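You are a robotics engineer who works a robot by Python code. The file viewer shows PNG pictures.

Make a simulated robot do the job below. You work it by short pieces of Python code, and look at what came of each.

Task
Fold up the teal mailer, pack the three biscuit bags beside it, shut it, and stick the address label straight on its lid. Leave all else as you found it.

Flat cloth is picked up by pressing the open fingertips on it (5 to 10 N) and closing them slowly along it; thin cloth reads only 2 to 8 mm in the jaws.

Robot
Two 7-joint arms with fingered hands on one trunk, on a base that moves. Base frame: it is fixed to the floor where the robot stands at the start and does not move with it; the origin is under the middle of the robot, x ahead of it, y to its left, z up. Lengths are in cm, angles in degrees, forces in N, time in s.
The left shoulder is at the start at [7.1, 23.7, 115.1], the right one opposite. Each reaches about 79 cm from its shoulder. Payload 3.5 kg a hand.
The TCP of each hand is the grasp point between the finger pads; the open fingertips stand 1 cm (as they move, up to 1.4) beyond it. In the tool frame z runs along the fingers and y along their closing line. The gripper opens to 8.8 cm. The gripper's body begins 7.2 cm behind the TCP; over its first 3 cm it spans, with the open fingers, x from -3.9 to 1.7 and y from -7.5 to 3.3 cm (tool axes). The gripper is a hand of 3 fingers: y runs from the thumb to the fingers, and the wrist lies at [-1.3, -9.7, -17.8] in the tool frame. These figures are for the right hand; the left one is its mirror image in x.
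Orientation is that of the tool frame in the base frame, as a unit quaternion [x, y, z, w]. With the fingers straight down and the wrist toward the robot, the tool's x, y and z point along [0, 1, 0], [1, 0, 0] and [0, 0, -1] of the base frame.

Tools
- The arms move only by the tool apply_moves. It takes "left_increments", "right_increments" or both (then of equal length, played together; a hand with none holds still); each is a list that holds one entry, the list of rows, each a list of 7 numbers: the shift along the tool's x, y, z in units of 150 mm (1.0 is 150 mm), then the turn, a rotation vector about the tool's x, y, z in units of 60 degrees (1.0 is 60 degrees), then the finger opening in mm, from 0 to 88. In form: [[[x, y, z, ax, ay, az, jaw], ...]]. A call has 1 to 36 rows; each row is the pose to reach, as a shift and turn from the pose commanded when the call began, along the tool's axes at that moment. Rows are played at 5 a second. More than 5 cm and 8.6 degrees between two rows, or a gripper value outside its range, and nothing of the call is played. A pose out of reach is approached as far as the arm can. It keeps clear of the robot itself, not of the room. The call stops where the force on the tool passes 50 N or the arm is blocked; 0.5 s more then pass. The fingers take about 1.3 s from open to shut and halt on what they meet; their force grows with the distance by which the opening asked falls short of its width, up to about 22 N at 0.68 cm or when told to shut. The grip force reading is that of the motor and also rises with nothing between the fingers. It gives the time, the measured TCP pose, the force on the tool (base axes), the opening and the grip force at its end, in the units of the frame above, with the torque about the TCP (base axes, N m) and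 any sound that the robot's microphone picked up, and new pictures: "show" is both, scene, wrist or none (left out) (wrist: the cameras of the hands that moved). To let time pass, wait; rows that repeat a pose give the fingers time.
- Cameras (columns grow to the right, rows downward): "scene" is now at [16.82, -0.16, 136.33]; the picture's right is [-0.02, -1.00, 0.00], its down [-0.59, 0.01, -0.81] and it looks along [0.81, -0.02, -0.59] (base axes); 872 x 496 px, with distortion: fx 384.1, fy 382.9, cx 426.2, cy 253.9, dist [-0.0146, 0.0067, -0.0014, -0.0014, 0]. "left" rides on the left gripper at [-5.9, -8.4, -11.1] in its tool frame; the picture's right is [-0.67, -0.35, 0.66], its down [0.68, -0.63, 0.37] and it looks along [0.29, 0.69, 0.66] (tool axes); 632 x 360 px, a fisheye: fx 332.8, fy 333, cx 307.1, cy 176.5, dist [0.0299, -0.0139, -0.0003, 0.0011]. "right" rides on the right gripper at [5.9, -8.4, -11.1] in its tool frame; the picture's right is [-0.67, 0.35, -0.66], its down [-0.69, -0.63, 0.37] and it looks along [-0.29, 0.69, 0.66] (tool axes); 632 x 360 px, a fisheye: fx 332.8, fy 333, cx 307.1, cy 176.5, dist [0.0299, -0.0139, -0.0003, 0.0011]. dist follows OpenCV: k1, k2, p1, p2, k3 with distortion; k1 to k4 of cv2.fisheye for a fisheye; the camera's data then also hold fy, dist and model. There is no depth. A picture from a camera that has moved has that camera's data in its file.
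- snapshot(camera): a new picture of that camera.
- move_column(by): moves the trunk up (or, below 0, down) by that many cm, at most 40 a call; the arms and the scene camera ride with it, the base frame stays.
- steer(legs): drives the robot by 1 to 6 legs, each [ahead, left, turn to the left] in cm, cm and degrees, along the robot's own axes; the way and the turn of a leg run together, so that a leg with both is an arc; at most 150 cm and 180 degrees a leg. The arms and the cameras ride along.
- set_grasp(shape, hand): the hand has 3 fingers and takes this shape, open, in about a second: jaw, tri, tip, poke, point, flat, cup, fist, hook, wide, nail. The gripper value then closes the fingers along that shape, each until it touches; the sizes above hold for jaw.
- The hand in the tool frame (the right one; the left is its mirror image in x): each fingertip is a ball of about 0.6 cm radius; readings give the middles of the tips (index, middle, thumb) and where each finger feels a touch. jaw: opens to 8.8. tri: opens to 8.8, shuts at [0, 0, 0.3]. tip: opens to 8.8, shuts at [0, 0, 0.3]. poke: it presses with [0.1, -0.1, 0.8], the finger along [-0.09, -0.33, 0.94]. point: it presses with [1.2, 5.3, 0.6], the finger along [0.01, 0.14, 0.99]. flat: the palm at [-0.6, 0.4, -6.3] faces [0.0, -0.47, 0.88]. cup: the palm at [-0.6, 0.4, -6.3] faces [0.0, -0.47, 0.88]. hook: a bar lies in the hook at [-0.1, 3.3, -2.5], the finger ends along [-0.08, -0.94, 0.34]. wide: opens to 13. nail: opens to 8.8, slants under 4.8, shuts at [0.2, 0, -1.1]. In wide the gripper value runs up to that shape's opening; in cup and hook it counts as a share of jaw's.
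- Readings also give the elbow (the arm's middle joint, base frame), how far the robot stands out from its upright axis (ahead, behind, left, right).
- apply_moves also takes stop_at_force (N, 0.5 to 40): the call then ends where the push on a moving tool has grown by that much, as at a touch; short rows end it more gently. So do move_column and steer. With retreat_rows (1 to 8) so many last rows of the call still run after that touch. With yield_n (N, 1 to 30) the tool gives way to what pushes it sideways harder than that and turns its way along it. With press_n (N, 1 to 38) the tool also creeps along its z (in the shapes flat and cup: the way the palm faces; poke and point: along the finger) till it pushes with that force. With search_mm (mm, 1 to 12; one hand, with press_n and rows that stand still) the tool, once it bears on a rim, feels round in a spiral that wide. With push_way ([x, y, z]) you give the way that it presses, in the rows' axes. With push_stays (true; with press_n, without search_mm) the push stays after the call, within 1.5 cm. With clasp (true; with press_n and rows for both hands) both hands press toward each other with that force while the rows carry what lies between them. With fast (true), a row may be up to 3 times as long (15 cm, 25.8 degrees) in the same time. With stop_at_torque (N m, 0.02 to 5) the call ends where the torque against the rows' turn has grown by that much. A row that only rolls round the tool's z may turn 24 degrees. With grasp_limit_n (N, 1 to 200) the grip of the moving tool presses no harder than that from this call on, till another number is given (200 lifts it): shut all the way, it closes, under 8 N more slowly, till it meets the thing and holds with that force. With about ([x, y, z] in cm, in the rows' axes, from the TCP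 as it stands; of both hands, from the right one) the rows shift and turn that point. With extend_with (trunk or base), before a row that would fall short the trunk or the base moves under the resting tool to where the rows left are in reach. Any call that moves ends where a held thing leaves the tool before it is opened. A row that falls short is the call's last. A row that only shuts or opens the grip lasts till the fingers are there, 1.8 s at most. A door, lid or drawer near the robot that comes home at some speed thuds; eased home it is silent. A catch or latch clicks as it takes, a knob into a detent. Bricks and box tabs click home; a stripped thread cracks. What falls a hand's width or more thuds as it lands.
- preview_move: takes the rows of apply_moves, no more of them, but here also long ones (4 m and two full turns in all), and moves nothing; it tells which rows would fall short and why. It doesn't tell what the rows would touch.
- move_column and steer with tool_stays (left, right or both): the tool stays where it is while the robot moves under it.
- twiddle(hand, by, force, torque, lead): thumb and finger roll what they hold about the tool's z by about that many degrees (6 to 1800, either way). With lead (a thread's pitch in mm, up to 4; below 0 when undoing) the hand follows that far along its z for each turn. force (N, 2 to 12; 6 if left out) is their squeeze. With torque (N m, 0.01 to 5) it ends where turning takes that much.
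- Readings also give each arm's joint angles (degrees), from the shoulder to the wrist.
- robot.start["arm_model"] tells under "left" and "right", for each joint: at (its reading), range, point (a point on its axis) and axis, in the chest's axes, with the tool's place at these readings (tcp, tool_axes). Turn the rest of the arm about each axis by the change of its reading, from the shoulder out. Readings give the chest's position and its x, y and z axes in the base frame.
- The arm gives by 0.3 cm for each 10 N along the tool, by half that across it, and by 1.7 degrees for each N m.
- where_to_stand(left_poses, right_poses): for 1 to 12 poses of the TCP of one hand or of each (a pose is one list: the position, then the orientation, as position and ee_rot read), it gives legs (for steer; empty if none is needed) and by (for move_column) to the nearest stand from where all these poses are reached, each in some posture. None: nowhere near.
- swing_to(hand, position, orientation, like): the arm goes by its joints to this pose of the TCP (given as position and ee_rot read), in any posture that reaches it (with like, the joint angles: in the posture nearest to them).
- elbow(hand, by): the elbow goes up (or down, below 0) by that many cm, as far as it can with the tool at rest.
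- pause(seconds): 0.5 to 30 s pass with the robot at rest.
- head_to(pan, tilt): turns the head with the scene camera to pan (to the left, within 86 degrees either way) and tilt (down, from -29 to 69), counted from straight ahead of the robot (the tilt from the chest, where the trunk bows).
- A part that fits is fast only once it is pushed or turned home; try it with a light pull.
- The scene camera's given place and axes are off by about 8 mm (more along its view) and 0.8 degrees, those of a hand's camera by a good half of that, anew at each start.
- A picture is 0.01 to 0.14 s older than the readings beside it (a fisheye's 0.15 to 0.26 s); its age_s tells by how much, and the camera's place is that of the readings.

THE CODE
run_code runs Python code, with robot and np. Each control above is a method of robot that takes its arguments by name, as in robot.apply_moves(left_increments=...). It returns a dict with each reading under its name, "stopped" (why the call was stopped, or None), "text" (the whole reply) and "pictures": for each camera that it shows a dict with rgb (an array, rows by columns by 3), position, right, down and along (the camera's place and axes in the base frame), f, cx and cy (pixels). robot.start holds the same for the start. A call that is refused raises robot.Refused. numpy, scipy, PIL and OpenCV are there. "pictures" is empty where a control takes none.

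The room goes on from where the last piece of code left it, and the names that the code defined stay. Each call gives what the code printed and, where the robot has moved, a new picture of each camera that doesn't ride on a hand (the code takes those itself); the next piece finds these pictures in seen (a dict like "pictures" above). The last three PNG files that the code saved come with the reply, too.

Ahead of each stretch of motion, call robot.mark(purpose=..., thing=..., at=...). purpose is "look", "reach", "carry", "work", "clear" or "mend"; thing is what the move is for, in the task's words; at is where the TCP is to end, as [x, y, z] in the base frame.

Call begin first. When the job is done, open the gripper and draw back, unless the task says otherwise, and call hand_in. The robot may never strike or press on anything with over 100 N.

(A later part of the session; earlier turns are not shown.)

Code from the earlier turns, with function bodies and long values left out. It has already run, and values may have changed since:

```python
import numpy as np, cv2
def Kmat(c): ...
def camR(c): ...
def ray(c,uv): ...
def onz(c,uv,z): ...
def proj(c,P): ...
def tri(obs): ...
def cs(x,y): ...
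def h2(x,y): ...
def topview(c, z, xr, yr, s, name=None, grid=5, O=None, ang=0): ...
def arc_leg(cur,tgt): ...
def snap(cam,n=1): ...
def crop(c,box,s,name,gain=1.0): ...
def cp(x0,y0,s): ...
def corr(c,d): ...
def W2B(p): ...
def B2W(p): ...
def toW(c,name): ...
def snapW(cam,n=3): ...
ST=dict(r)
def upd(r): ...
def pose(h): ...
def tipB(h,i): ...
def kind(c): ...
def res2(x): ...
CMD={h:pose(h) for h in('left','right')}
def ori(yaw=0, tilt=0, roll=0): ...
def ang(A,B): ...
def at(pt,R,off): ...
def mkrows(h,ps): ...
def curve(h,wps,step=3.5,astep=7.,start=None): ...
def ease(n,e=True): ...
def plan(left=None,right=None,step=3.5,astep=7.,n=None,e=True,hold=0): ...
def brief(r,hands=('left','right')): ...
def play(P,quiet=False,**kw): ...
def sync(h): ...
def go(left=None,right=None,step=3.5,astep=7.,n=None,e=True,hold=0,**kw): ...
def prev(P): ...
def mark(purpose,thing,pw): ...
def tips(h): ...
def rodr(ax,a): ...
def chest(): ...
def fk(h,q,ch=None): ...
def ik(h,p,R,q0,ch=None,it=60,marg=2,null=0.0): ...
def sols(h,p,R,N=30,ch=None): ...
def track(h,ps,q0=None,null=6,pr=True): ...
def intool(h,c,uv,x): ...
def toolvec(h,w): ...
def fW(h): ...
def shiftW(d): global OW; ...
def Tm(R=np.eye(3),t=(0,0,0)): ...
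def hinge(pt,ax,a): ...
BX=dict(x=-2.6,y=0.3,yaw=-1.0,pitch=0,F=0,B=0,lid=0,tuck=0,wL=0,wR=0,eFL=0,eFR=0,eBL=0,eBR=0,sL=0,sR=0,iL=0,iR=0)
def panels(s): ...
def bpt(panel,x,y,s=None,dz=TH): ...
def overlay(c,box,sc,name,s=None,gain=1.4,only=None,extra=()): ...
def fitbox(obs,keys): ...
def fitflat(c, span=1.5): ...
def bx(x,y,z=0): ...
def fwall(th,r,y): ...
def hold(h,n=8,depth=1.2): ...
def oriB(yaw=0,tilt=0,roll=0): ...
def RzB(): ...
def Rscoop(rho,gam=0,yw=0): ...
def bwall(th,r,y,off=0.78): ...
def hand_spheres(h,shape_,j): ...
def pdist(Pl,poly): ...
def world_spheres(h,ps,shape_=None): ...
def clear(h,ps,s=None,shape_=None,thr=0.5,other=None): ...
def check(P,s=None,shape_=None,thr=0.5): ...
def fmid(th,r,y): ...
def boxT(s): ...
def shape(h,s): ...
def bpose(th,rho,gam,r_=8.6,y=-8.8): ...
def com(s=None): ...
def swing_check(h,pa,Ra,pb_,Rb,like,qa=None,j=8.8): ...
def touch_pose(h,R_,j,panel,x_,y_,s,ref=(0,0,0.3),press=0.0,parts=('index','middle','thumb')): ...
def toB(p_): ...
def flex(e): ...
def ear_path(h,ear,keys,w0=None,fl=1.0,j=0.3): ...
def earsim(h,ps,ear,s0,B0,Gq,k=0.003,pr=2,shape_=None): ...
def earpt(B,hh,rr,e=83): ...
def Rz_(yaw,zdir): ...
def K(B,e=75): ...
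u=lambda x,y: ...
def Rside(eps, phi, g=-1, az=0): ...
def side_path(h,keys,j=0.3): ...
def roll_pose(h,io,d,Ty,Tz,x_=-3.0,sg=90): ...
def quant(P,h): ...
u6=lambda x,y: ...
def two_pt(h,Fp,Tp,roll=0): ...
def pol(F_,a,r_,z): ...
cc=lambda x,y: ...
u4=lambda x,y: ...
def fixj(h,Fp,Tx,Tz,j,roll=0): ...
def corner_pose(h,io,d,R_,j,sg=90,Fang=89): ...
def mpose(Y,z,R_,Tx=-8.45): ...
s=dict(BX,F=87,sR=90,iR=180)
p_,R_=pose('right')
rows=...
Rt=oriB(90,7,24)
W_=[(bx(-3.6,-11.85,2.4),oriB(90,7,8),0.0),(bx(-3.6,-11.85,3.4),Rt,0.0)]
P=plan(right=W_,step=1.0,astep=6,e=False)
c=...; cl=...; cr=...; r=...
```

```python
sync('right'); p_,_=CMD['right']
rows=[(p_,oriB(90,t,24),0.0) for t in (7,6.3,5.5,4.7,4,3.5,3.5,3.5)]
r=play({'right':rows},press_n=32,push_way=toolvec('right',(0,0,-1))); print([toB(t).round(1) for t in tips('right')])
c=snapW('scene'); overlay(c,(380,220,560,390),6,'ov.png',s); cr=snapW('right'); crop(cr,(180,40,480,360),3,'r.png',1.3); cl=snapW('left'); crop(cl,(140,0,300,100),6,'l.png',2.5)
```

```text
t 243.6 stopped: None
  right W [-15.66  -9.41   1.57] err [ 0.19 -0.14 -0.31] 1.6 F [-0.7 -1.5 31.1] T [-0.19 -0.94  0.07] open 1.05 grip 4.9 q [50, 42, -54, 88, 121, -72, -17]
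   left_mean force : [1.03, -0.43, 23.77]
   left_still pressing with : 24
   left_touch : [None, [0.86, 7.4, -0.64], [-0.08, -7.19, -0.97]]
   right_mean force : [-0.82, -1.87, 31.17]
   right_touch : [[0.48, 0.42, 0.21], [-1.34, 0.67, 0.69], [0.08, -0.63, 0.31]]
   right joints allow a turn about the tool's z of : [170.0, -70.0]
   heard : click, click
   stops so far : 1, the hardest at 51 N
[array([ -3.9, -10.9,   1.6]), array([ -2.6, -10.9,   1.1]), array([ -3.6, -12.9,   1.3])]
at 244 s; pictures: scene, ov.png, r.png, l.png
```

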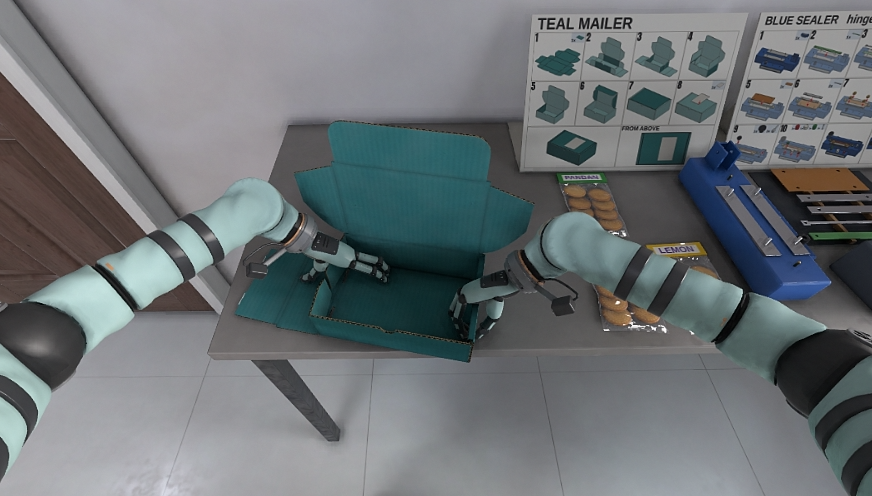

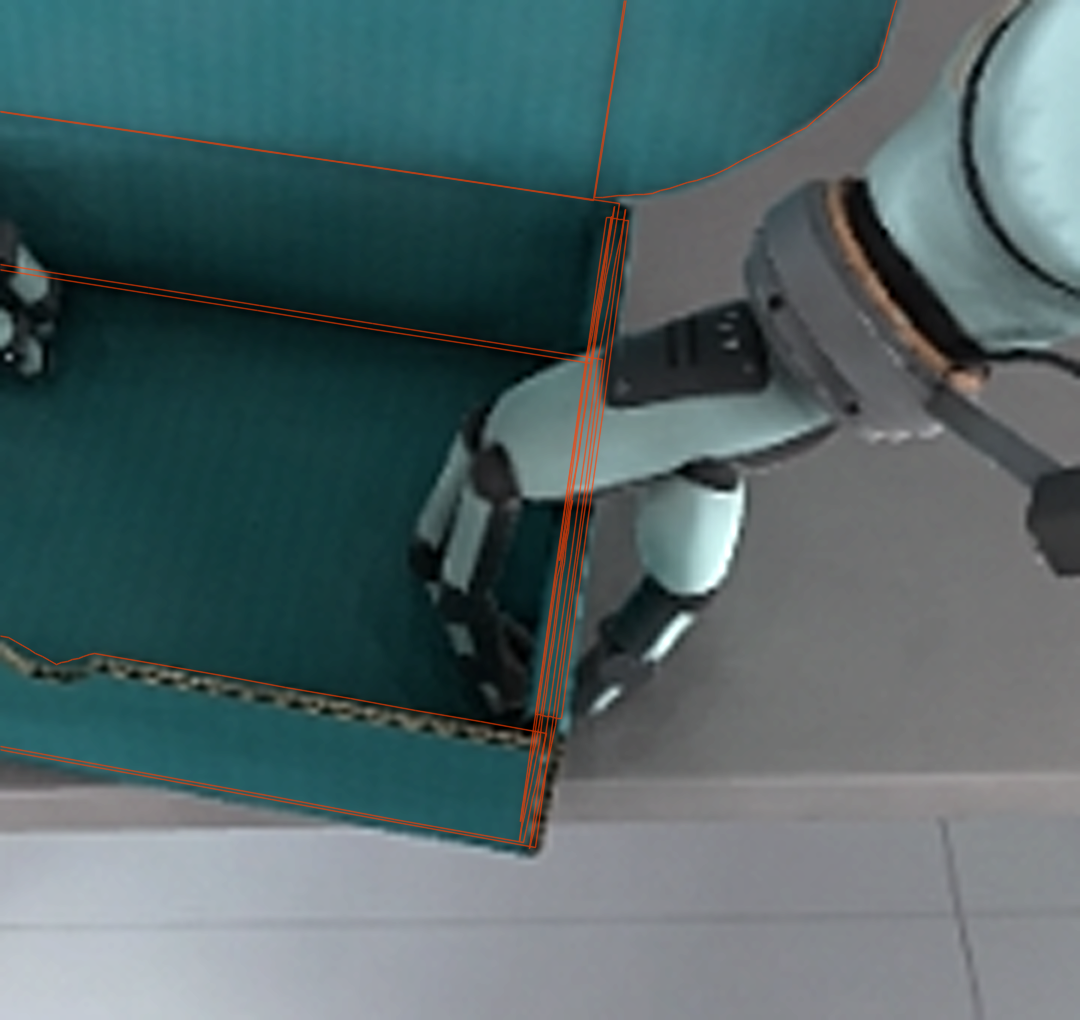

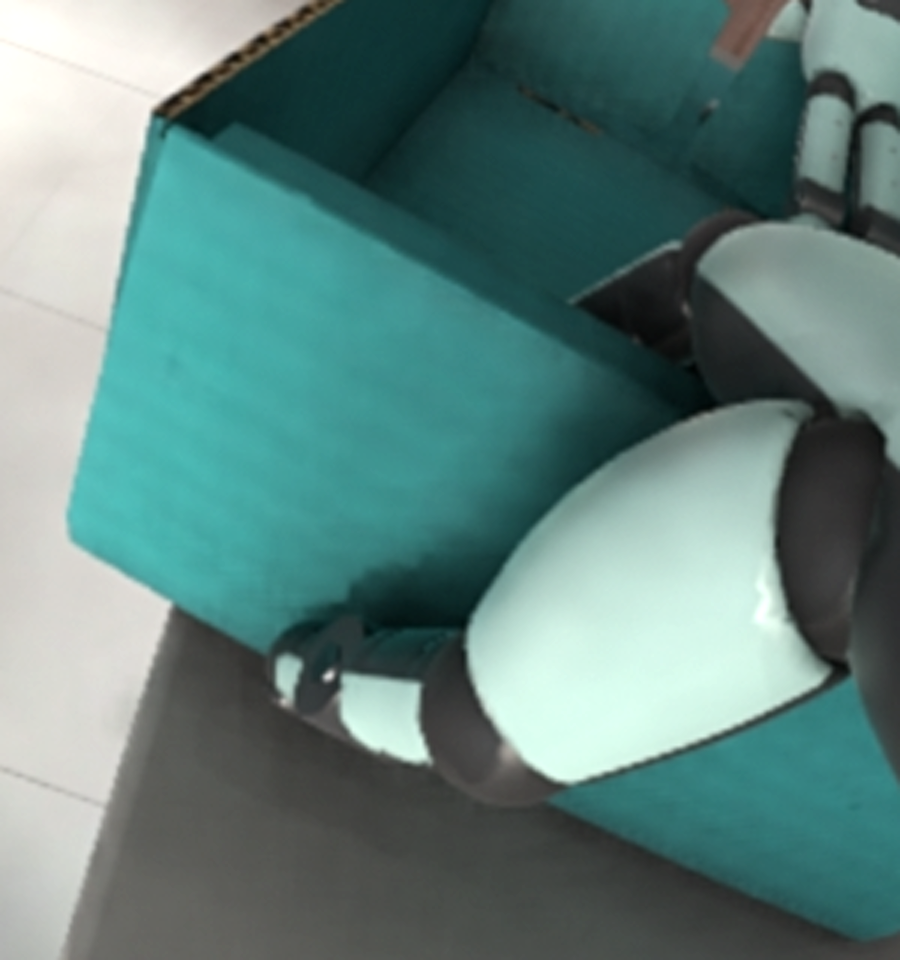

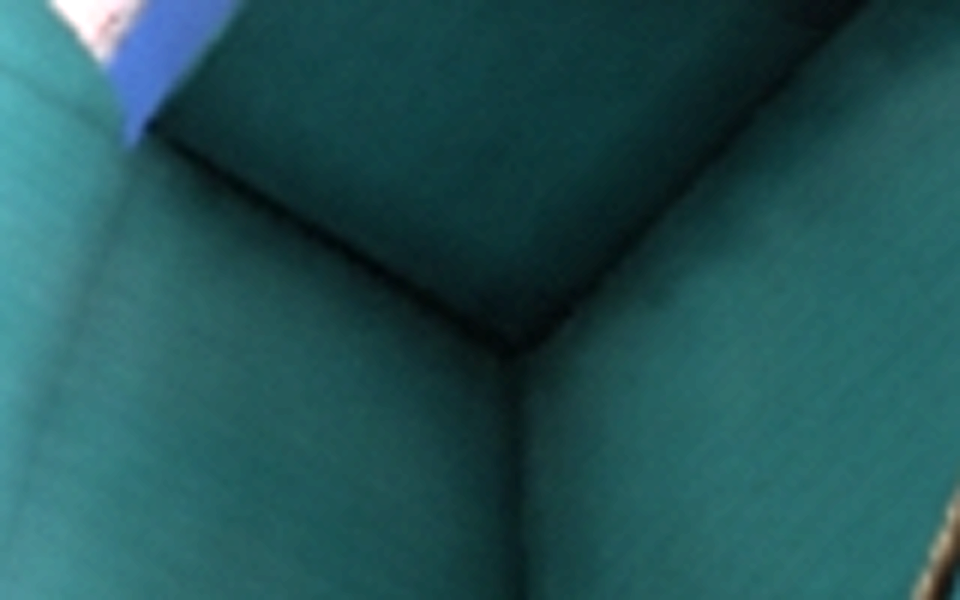

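```python
BX.update(sR=90,iR=180,F=86,B=88,eFR=90,eBR=90); sync('left'); sync('right')
pl,Rl=CMD['left']; pr,Rr=CMD['right']; print(toB(pl),toB(pr))
B0=dict(BX); B1=dict(BX,x=-6.8,y=8.6,yaw=0.0)
def rel(s,p_,R_):
    T0,T1=boxT(B0),boxT(s); D=T1@np.linalg.inv(T0); return (D[:3,:3]@p_+D[:3,3],D[:3,:3]@R_)
Rr1=oriB(90,4,12); pr1=bx(-3.5,-11.85,2.9)
L1=[(bx(*toB(pl)[:2],0.7),Rl,13.),(bx(toB(pl)[0]-0.4,toB(pl)[1]-3.4,1.1),Rl,13.),(bx(toB(pl)[0]-1.0,toB(pl)[1]-3.0,5.5),oriB(-78,4),12.),(bx(0,11,10.0),oriB(-78,12),9.)]
P1=plan(left=L1,right=[(pr1,Rr1,0.0)],step=1.6); check({'left':P1['left']},thr=0.3); prev(P1)
# scoop poses for the left side in the new place
BX.update(B1)
keysL=[(-2,0,-4.5,5.5,Rside(16,5,1,az=20)),(12,6,-4.4,5.5,Rside(18,12,1,az=18)),(32,8,-4.2,5.6,Rside(24,32,1,az=12)),(54,8,-3.9,5.7,Rside(32,56,1,az=7)),(74,8,-3.6,5.8,Rside(40,78,1,az=2)),(90,8,-3.4,6.0,Rside(46,90,1)),(92,25,-3.2,6.0,Rside(52,90,1)),(92,48,-3.0,6.0,Rside(58,90,1))]
SLp,SLs=side_path('left',keysL); q=np.array(ST['left_joint angles'],float)
for p_,s_ in zip(SLp,SLs):
    q,e=ik('left',p_[0],p_[1],q,it=80,null=0.6); print(p_[0].round(1),round(e,1),q.round(0),{f'{a}-{b}':v for (a,b),v in clear('left',p_,s_,thr=1.2).items()})
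BX.update(B0)
```

```text
[ 3.12111183 11.1735971  -1.09874061] [ -3.61568979 -11.74708748   0.71006492]
left 11 rows; near: {'middle-base': [0.3, 0, 0], 'thenar-eBL': [-0.7, 0, 3], 'palm-eBL': [-0.2, 0, 0], 'thumb-sL': [0.0, 0, 0], 'thumb-table': [0.3, 0, 0], 'thumb-eBL': [-1.0, 2, 5]}
every row is in reach
left fingertips at the last pose, as now bent (base frame): [[86.3, 51.9, 90.2], [87.6, 51.3, 90.1], [91.2, 64.9, 87.5]]
right fingertips at the last pose, as now bent (base frame): [[74.0, 41.0, 80.5], [75.1, 40.3, 80.1], [73.3, 39.1, 80.2]]
[-11.4  34.2  -2. ] 0.0 [  2.  42.  -6.  70. 160. -48. -26.] {'index-iL': -0.0, 'thumb-iL': 0.2}
[-11.3  34.3   2.2] 0.0 [  1.  44.  -1.  77. 156. -50. -24.] {'index-iL': -0.0, 'thumb-iL': 0.6}
[-11.1  32.8   7. ] 0.0 [  6.  43.   4.  77. 156. -67. -30.] {'index-iL': 0.0, 'middle-iL': 1.2, 'thumb-iL': 1.0}
[-10.7  29.4  11.1] 0.0 [ 14.  43.   6.  77. 156. -86. -37.] {'index-iL': -0.0, 'middle-iL': 0.7, 'thumb-iL': 1.2}
[-10.4  25.   13.5] 0.0 [  24.   42.    2.   76.  158. -102.  -42.] {'index-iL': -0.0, 'middle-iL': 0.2, 'thumb-iL': 1.1}
[-10.2  21.1  14.3] 0.0 [  30.   41.   -2.   78.  155. -108.  -44.] {'index-iL': 0.1, 'middle-iL': -0.0, 'thumb-iL': 1.0}
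[-10.   18.6  14. ] 0.0 [  31.   40.   -4.   83.  147. -104.  -41.] {'index-iL': 0.1, 'middle-iL': -0.0, 'thumb-iL': 0.7}
[-9.8 16.2 12.7] 0.0 [  32.   38.   -7.   86.  138. -101.  -39.] {'index-iL': 0.1, 'middle-iL': -0.0, 'thumb-iL': 0.3}
at 244 s; pictures: scene
```

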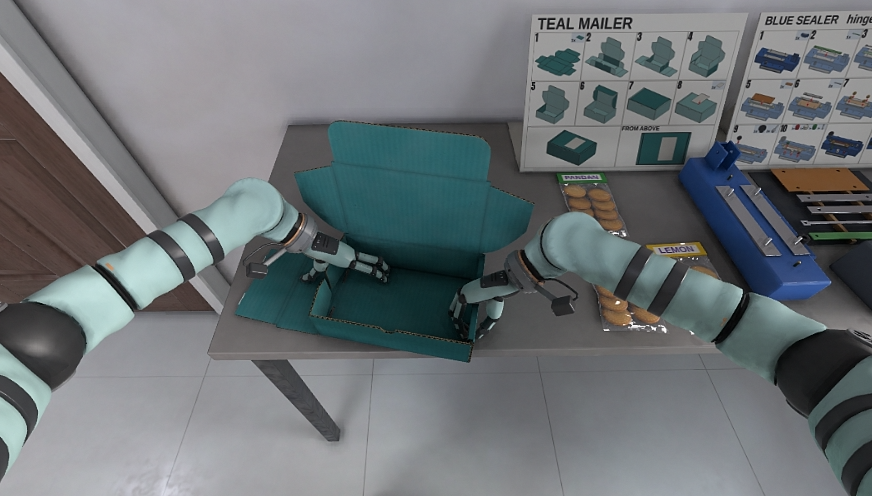

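```python
mark('clear','teal mailer: let go of the back left ear',L1[-1][0])
n=len(P1['left']); Pr=plan(right=[(pr1,Rr1,0.0)],n=5,e=False)['right']; P1['right']=Pr+[Pr[-1]]*(n-5)
r=play(P1,grasp_limit_n=16)
c=snapW('scene'); overlay(c,(220,100,560,400),4,'ov.png')
cl=snapW('left'); overlay(cl,(0,0,632,360),2,'l.png')
```

```text
t 247.0 stopped: None
  left W [-7.6  12.4   9.65] err [ 0.04  0.19 -0.35] 0.9 F [ 0.8 -0.5  0.3] T [ 0.01 -0.02  0.03] open 8.93 grip 0.1 q [52, 54, -45, 90, 130, -74, -40]
  right W [-15.69  -9.52   2.53] err [ 0.03 -0.08 -0.37] 1.9 F [ 0.3 -0.4 -1.4] T [-0.05  0.06 -0.02] open 0.84 grip 16.5 q [49, 47, -54, 100, 108, -66, -11]
   right_touch : [[0.58, 0.45, 0.2], [-0.91, 0.38, 0.16], [0.13, -0.53, 0.28]]
   left joints allow a turn about the tool's z of : [210.0, -140.0]
   right joints allow a turn about the tool's z of : [120.0, -230.0]
   stops so far : 1, the hardest at 51 N
at 247 s; pictures: scene, ov.png, l.png
```

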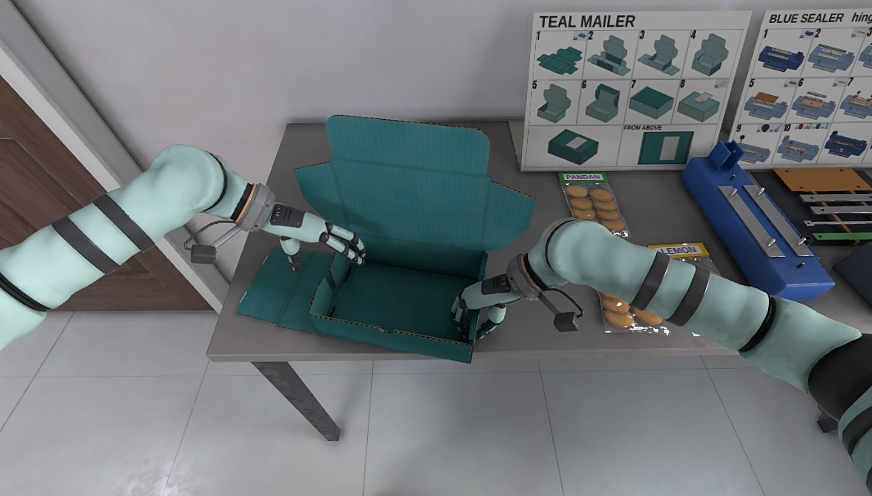

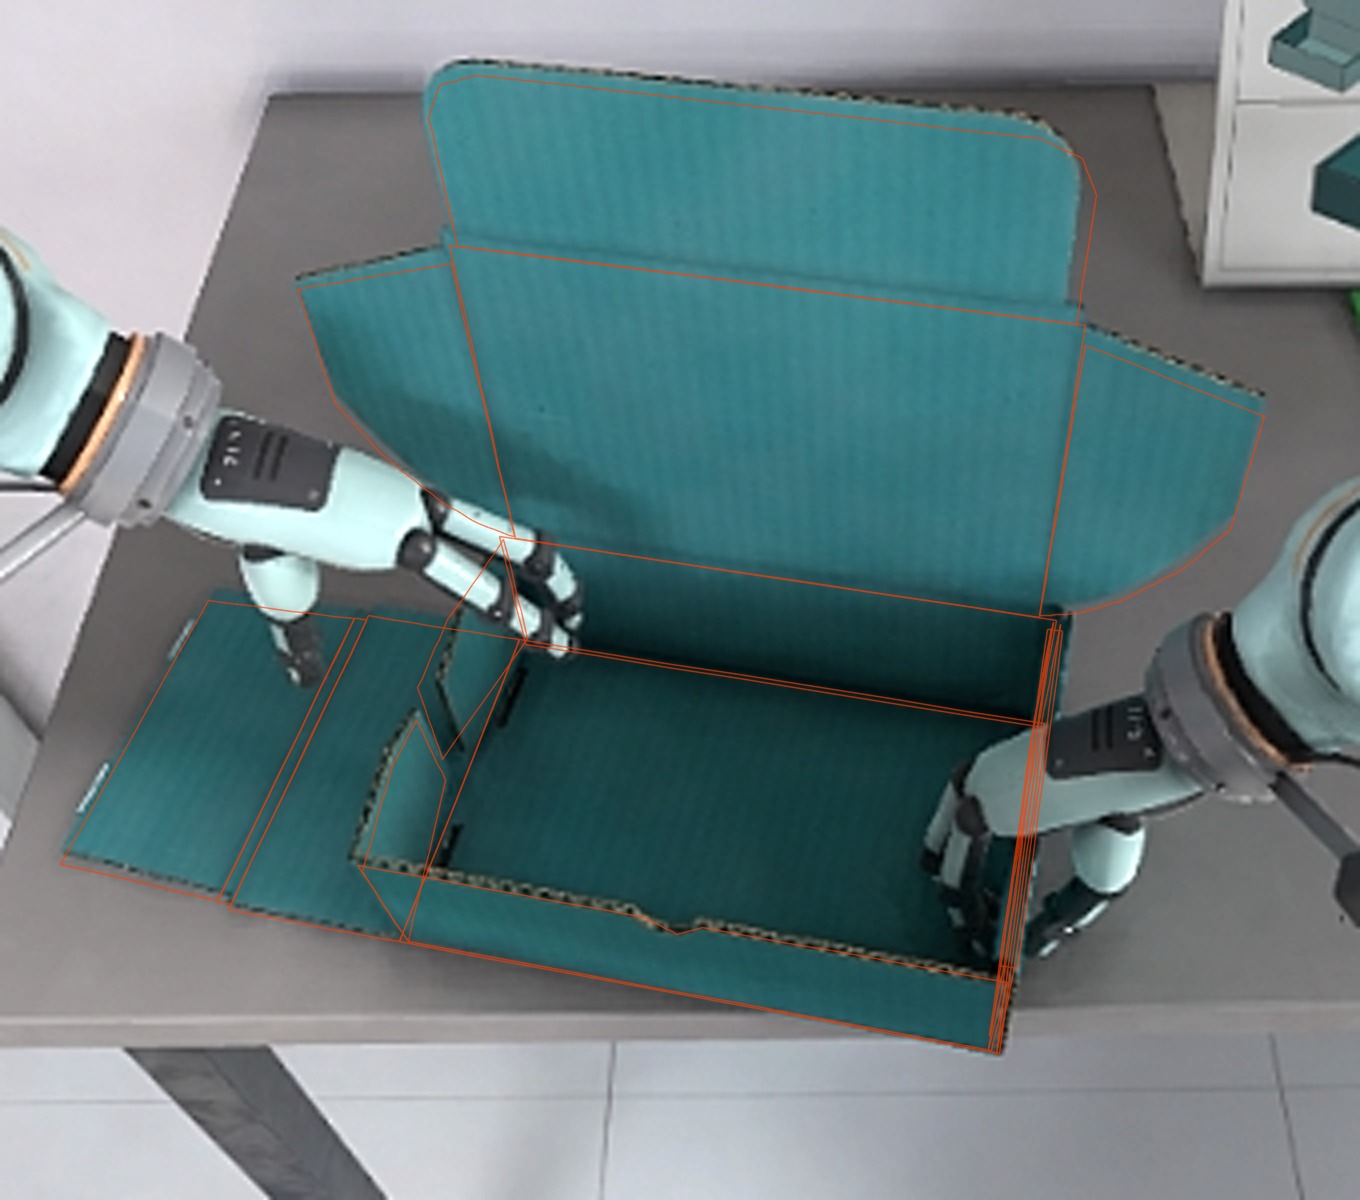

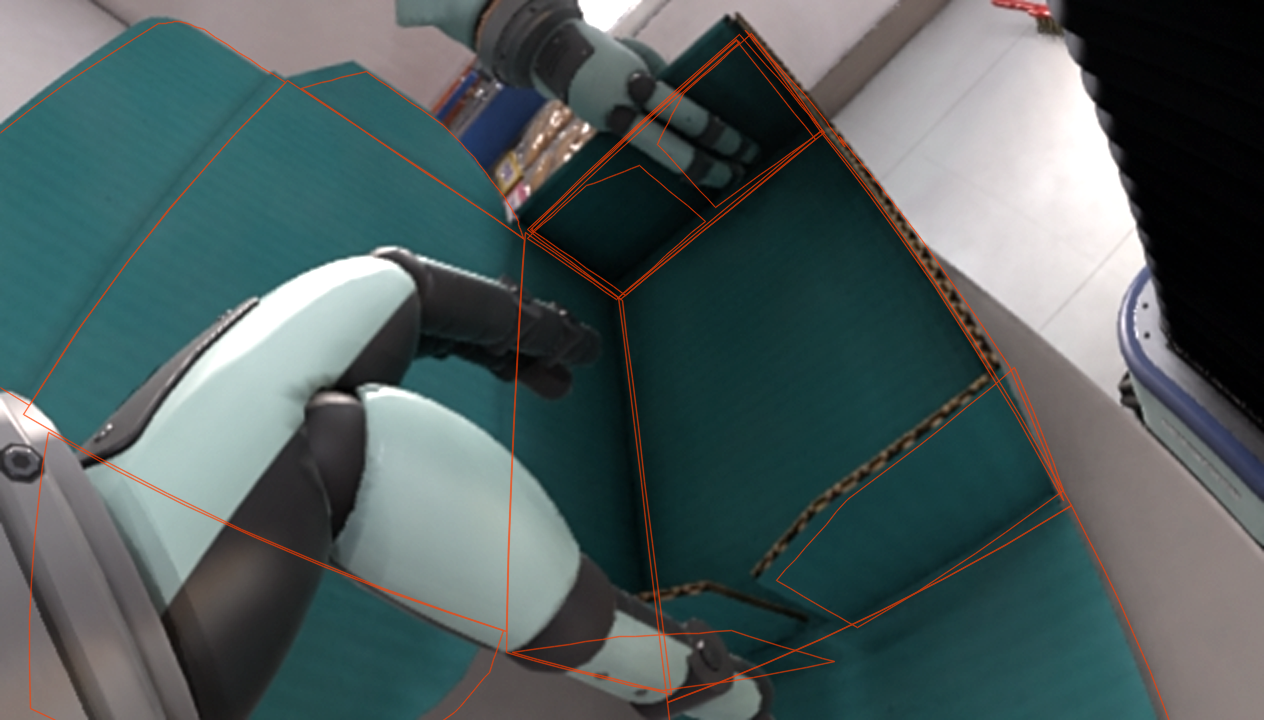

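```python
sync('left'); sync('right'); pr,Rr=CMD['right']
pe,Re=rel(B1,pr,Rr); pe[2]=pr[2]-0.35
BX.update(B1); Rs0=Rside(16,5,1,az=28); BX.update(B0)
Lw=[(np.array([-9.5,25,11.5]),Rside(52,62,1,az=8),4.0),(np.array([-11.5,37,7.0]),Rside(28,25,1,az=30),0.3),(np.array([-12.0,39.8,0.5]),Rs0,0.3)]
P=plan(left=Lw,right=[(pe,Re,0.0)],step=2.6); r=prev(P); track('left',P['left']); track('right',P['right'])
n=len(P['left']); S=[{k:(B0[k]+(B1[k]-B0[k])*t) for k in B0} for t in ease(n,True)]; check({'left':P['left']},S,thr=1.5)
if 'every row is in reach' in r['text']:
    mark('carry','teal mailer: slide it so the left panel overhangs',pe)
    r=play(P); BX.update(B1,eBL=87,eFL=83)
    c=snapW('scene'); overlay(c,(180,80,520,380),4,'ov.png')
    cl=snapW('left'); overlay(cl,(0,0,632,360),2,'l.png')
```

```text
every row is in reach
left fingertips at the last pose, as now bent (base frame): [[98.6, 85.6, 79.2], [98.8, 85.9, 77.8], [88.7, 84.5, 77.9]]
right fingertips at the last pose, as now bent (base frame): [[80.9, 45.0, 80.1], [82.2, 44.6, 79.7], [80.7, 43.4, 79.9]]
left maxerr 0.0 qend [ -3.  34.  15.  76. 140. -52.  -9.] min [ -3.  34. -42.  76. 133. -77. -46.] max [ 50.  61.  15.  89. 157. -52.  -9.] elbow [-54.  40.  12.]
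right maxerr 0.0 qend [ 58.  28. -52.  72. 117. -81. -24.] min [ 49.  28. -55.  72. 109. -81. -24.] max [ 58.  46. -52.  98. 117. -66. -12.] elbow [-26. -33.  21.]
left 19 rows; near: {}
t 252.0 stopped: None
  left W [-11.91  39.56   0.46] err [ 0.09 -0.24 -0.04] 0.2 F [-0.1 -0.3  0. ] T [-0.01  0.02 -0.04] open 0.42 grip 0.1 q [-3, 36, 12, 77, 142, -50, -11]
  right W [-10.36  -3.29   2.17] err [-0.1   0.03 -0.01] 0.3 F [ 0.2  0.5 -0.8] T [-0.01  0.03 -0.02] open 0.88 grip 16.1 q [60, 30, -56, 74, 119, -77, -25]
   right_touch : [[0.58, 0.55, 0.2], [-0.93, 0.39, 0.21], [0.21, -0.54, 0.16]]
   left joints allow a turn about the tool's z of : [50.0, -150.0]
   right joints allow a turn about the tool's z of : [140.0, -50.0]
   stops so far : 1, the hardest at 51 N
at 252 s; pictures: scene, ov.png, l.png
```

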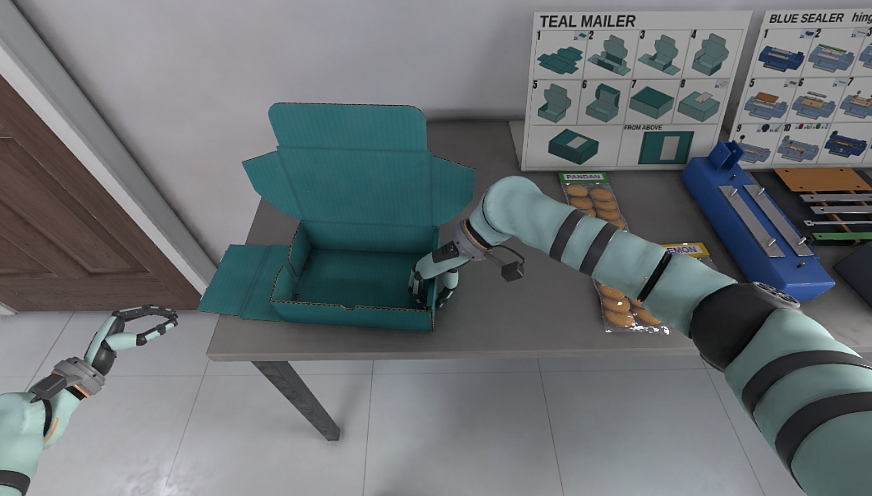

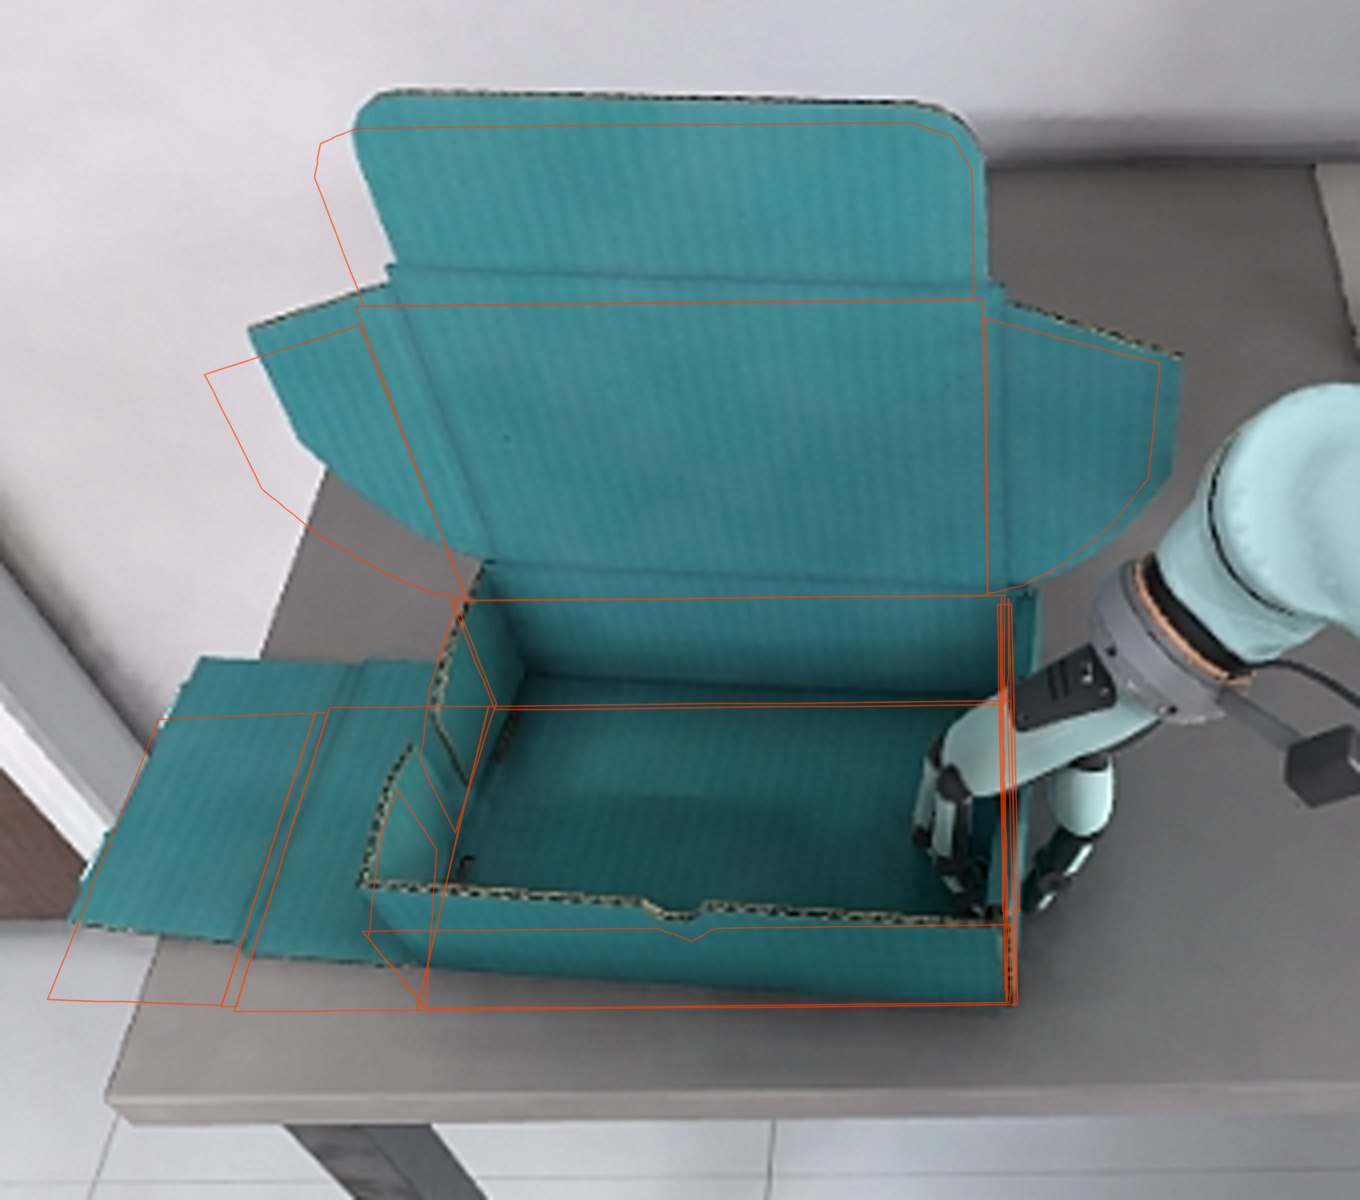

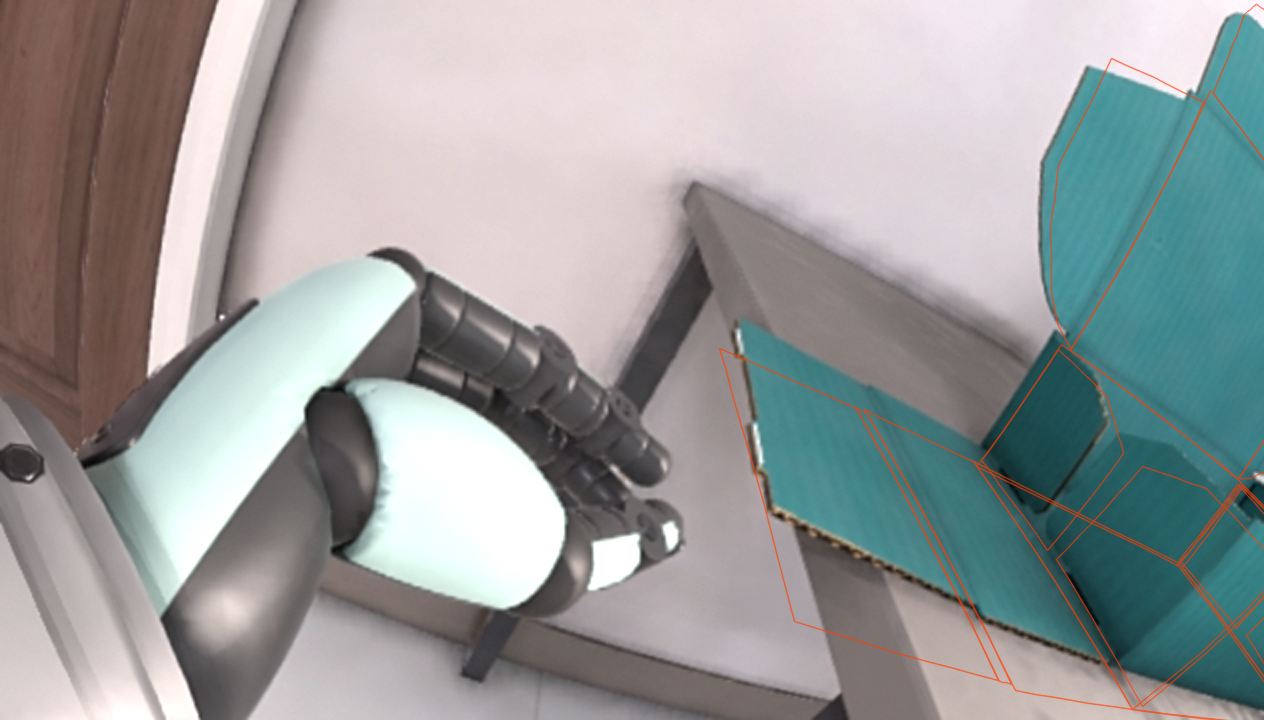

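```python
u4=lambda x,y:(180+(x+.5)/4-.5,80+(y+.5)/4-.5)
obs=[(c,u4(71,919),'iL',-7.05,27),(c,u4(201,657),'iL',7.05,27),(c,u4(247,954),'sL',-7.65,19.3),(c,u4(364,883),'F',-15,11.7),(c,u4(705,905),'F',-15,-1.05),(c,u4(1003,921),'F',-15,-11.7),(c,u4(249,327),'wL',27.1,17.3),(c,u4(1181,357),'wR',27.1,-17.3),(c,u4(525,672),'base',7.65,11.6),(c,u4(484,562),'B',15,11.7)]
fitbox(obs,['x','y','yaw','B','F','z']); overlay(c,(180,80,520,380),4,'ov.png'); overlay(cl,(0,0,632,360),2,'l.png'); print(toB(pose('right')[0]))
```

```text
{'x': np.float64(-5.48), 'y': np.float64(8.33), 'yaw': np.float64(-4.39), 'B': np.float64(87.82), 'F': np.float64(83.47), 'z': np.float64(0.06)} res [ 0.1  1.2 -0.5  1.  -0.1 -1.5  0.2  0.3  0.7 -0.2 -0.8 -0.   0.4 -0.6
  0.5  1.1 -0.3 -1.1 -0.7 -0.4]
[ -3.97689945 -11.95417361   2.11438273]
at 252 s; pictures: ov.png, l.png
```

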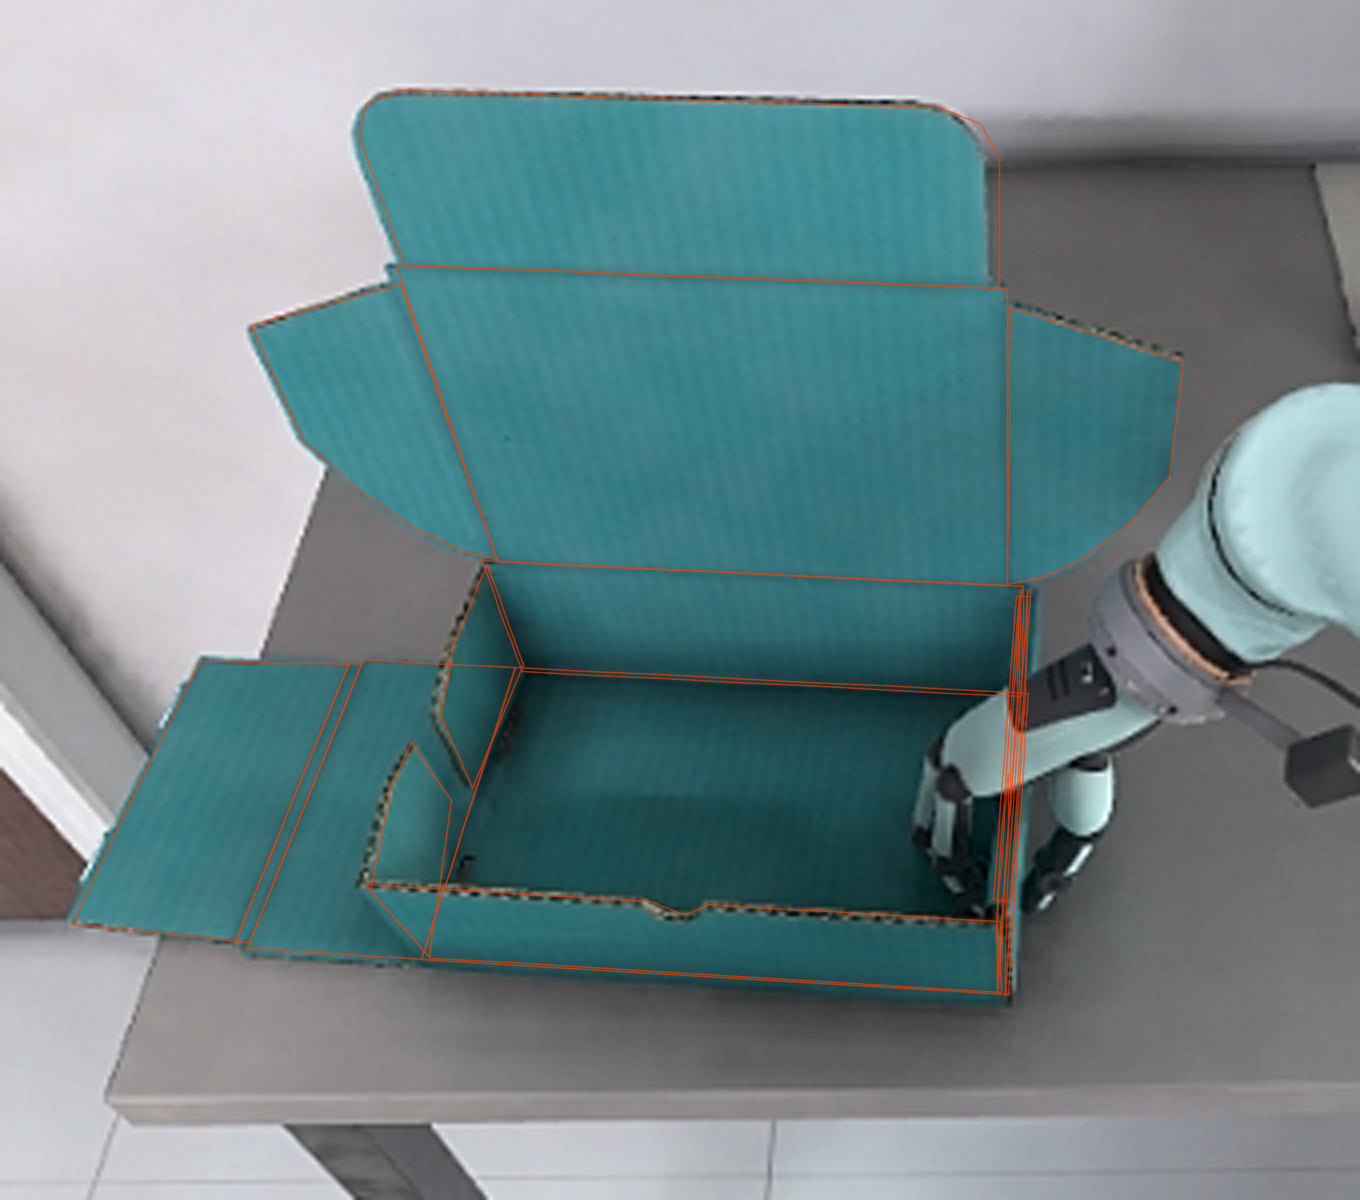

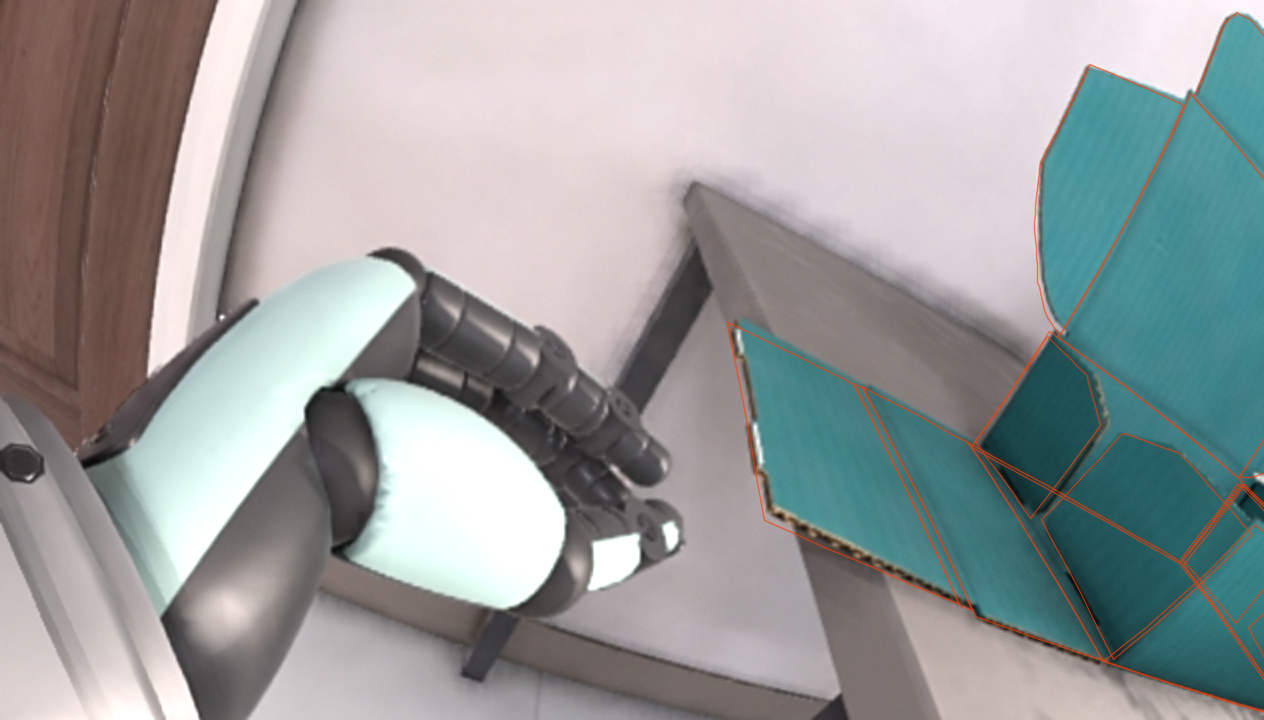

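```python
BX.update(z=0,F=85); sync('left'); sync('right')
keysL=[(-2,0,-4.5,5.5,Rside(16,5,1,az=30)),(12,6,-4.4,5.5,Rside(18,12,1,az=26)),(32,8,-4.2,5.6,Rside(24,32,1,az=18)),(54,8,-3.9,5.7,Rside(32,56,1,az=10)),(74,8,-3.6,5.8,Rside(40,78,1,az=3)),(90,8,-3.4,6.0,Rside(46,90,1)),(92,25,-3.2,6.0,Rside(52,90,1)),(92,48,-3.0,6.0,Rside(58,90,1))]
SLp,SLs=side_path('left',keysL); p0=toB(SLp[0][0])
Ra=oriB(82,-8,0)
Rw=[(bx(-3.9,-11.9,2.2),oriB(93,3,11),3.0),(bx(-3.0,-11.7,2.3),oriB(88,-2,6),8.5),(bx(-2.0,-11.5,1.9),Ra,13.),(bx(-2.0,-11.5,1.4),Ra,13.)]
Lw=[(bx(p0[0]-1.2,30.0,p0[2]),keysL[0][4],0.3),SLp[0]]
P=plan(left=Lw,right=Rw,step=1.5,hold=1); check(P,thr=0.5); r=prev(P)
track('left',plan(left=Lw+SLp[1:],step=3)['left']); prev(plan(left=Lw+SLp[1:],step=3))
if 'every row is in reach' in r['text']:
    mark('reach','teal mailer: hold its floor, get under the left panel',SLp[0][0])
    r=play(P,grasp_limit_n=200); sync('right'); print([toB(t).round(1) for t in tips('right')])
    r=hold('right',22); print([toB(t).round(1) for t in tips('right')],[toB(t).round(1) for t in tips('left')])
    c=snapW('scene'); overlay(c,(160,80,520,380),4,'ov.png')
    cl=snapW('left'); overlay(cl,(0,0,632,360),2,'l.png')
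```

```text
left 11 rows; near: {'index-iL': [0.4, 9, 10]}
right 11 rows; near: {'index-eFR': [-0.1, 0, 0], 'middle-eFR': [0.0, 0, 0], 'thumb-eFR': [0.4, 0, 0], 'index-sR': [0.2, 0, 0], 'middle-sR': [0.3, 0, 0], 'thumb-sR': [0.1, 0, 0], 'palm-pR': [0.4, 0, 1], 'index-iR': [-0.4, 0, 1], 'middle-iR': [-0.3, 0, 1], 'palm-iR': [0.4, 0, 1]}
every row is in reach
left fingertips at the last pose, as now bent (base frame): [[96.3, 78.6, 76.4], [96.3, 79.0, 75.0], [94.7, 78.7, 75.7]]
right fingertips at the last pose, as now bent (base frame): [[83.1, 44.6, 79.0], [84.3, 43.8, 79.1], [82.4, 43.1, 79.3]]
left maxerr 0.0 qend [  38.   29.    3.   79.  138. -120.  -31.] min [   1.   29.    3.   65.  133. -126.  -32.] max [ 38.  34.  19.  79. 155. -51. -10.] elbow [-33.  34.  15.]
every row is in reach
left fingertips at the last pose, as now bent (base frame): [[89.1, 61.2, 90.8], [90.4, 60.8, 90.8], [90.2, 62.3, 90.0]]
t 254.8 stopped: None
  left W [-8.09 34.56 -2.  ] err [ 0.05  0.37 -0.02] 0.2 F [ 0.1 -0.4  0.5] T [-0.02 -0.05  0.  ] open 0.42 grip 0.0 q [4, 31, 8, 72, 137, -48, -13]
  right W [-8.24 -3.08  1.48] err [ 0.11 -0.1   0.08] 0.5 F [-0.2 -1.5 -0.4] T [-0.05  0.   -0.01] open 12.9 grip 0.1 q [64, 32, -63, 84, 92, -68, -1]
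   left joints allow a turn about the tool's z of : [50.0, -150.0]
   right joints allow a turn about the tool's z of : [140.0, -70.0]
   stops so far : 1, the hardest at 51 N
[array([-1.4, -4.6,  1.7]), array([ 0.1, -4. ,  2.1]), array([ -2.7, -18.2,   3.6])]
t 257.0 stopped: None
  right W [-8.24 -2.99  0.46] err [ 0.03  0.1  -0.37] 1.7 F [-0.1 -3.6 19.6] T [ 0.81 -0.32 -0.03] open 12.91 grip 0.1 q [62, 31, -63, 83, 91, -66, -4]
   left_mean force : [0.07, 0.27, 0.26]
   right_mean force : [-0.99, -1.99, 13.68]
   right_still pressing with : 22
   right_touch : [None, [-0.87, 7.41, -0.69], None]
   right joints allow a turn about the tool's z of : [140.0, -70.0]
   stops so far : 1, the hardest at 51 N
[[-7.12  4.08  0.96]
 [-5.82  3.84  0.89]
 [-9.75 -9.76  2.58]]
[array([-1.3, -4.4,  1. ]), array([ 0. , -4.5,  0.9]), array([ -2.9, -18.4,   2.6])] [array([-4. , 25.8, -1.5]), array([-4.2, 26.2, -2.8]), array([-5.4, 25.4, -2.2])]
at 257 s; pictures: scene, ov.png, l.png
```

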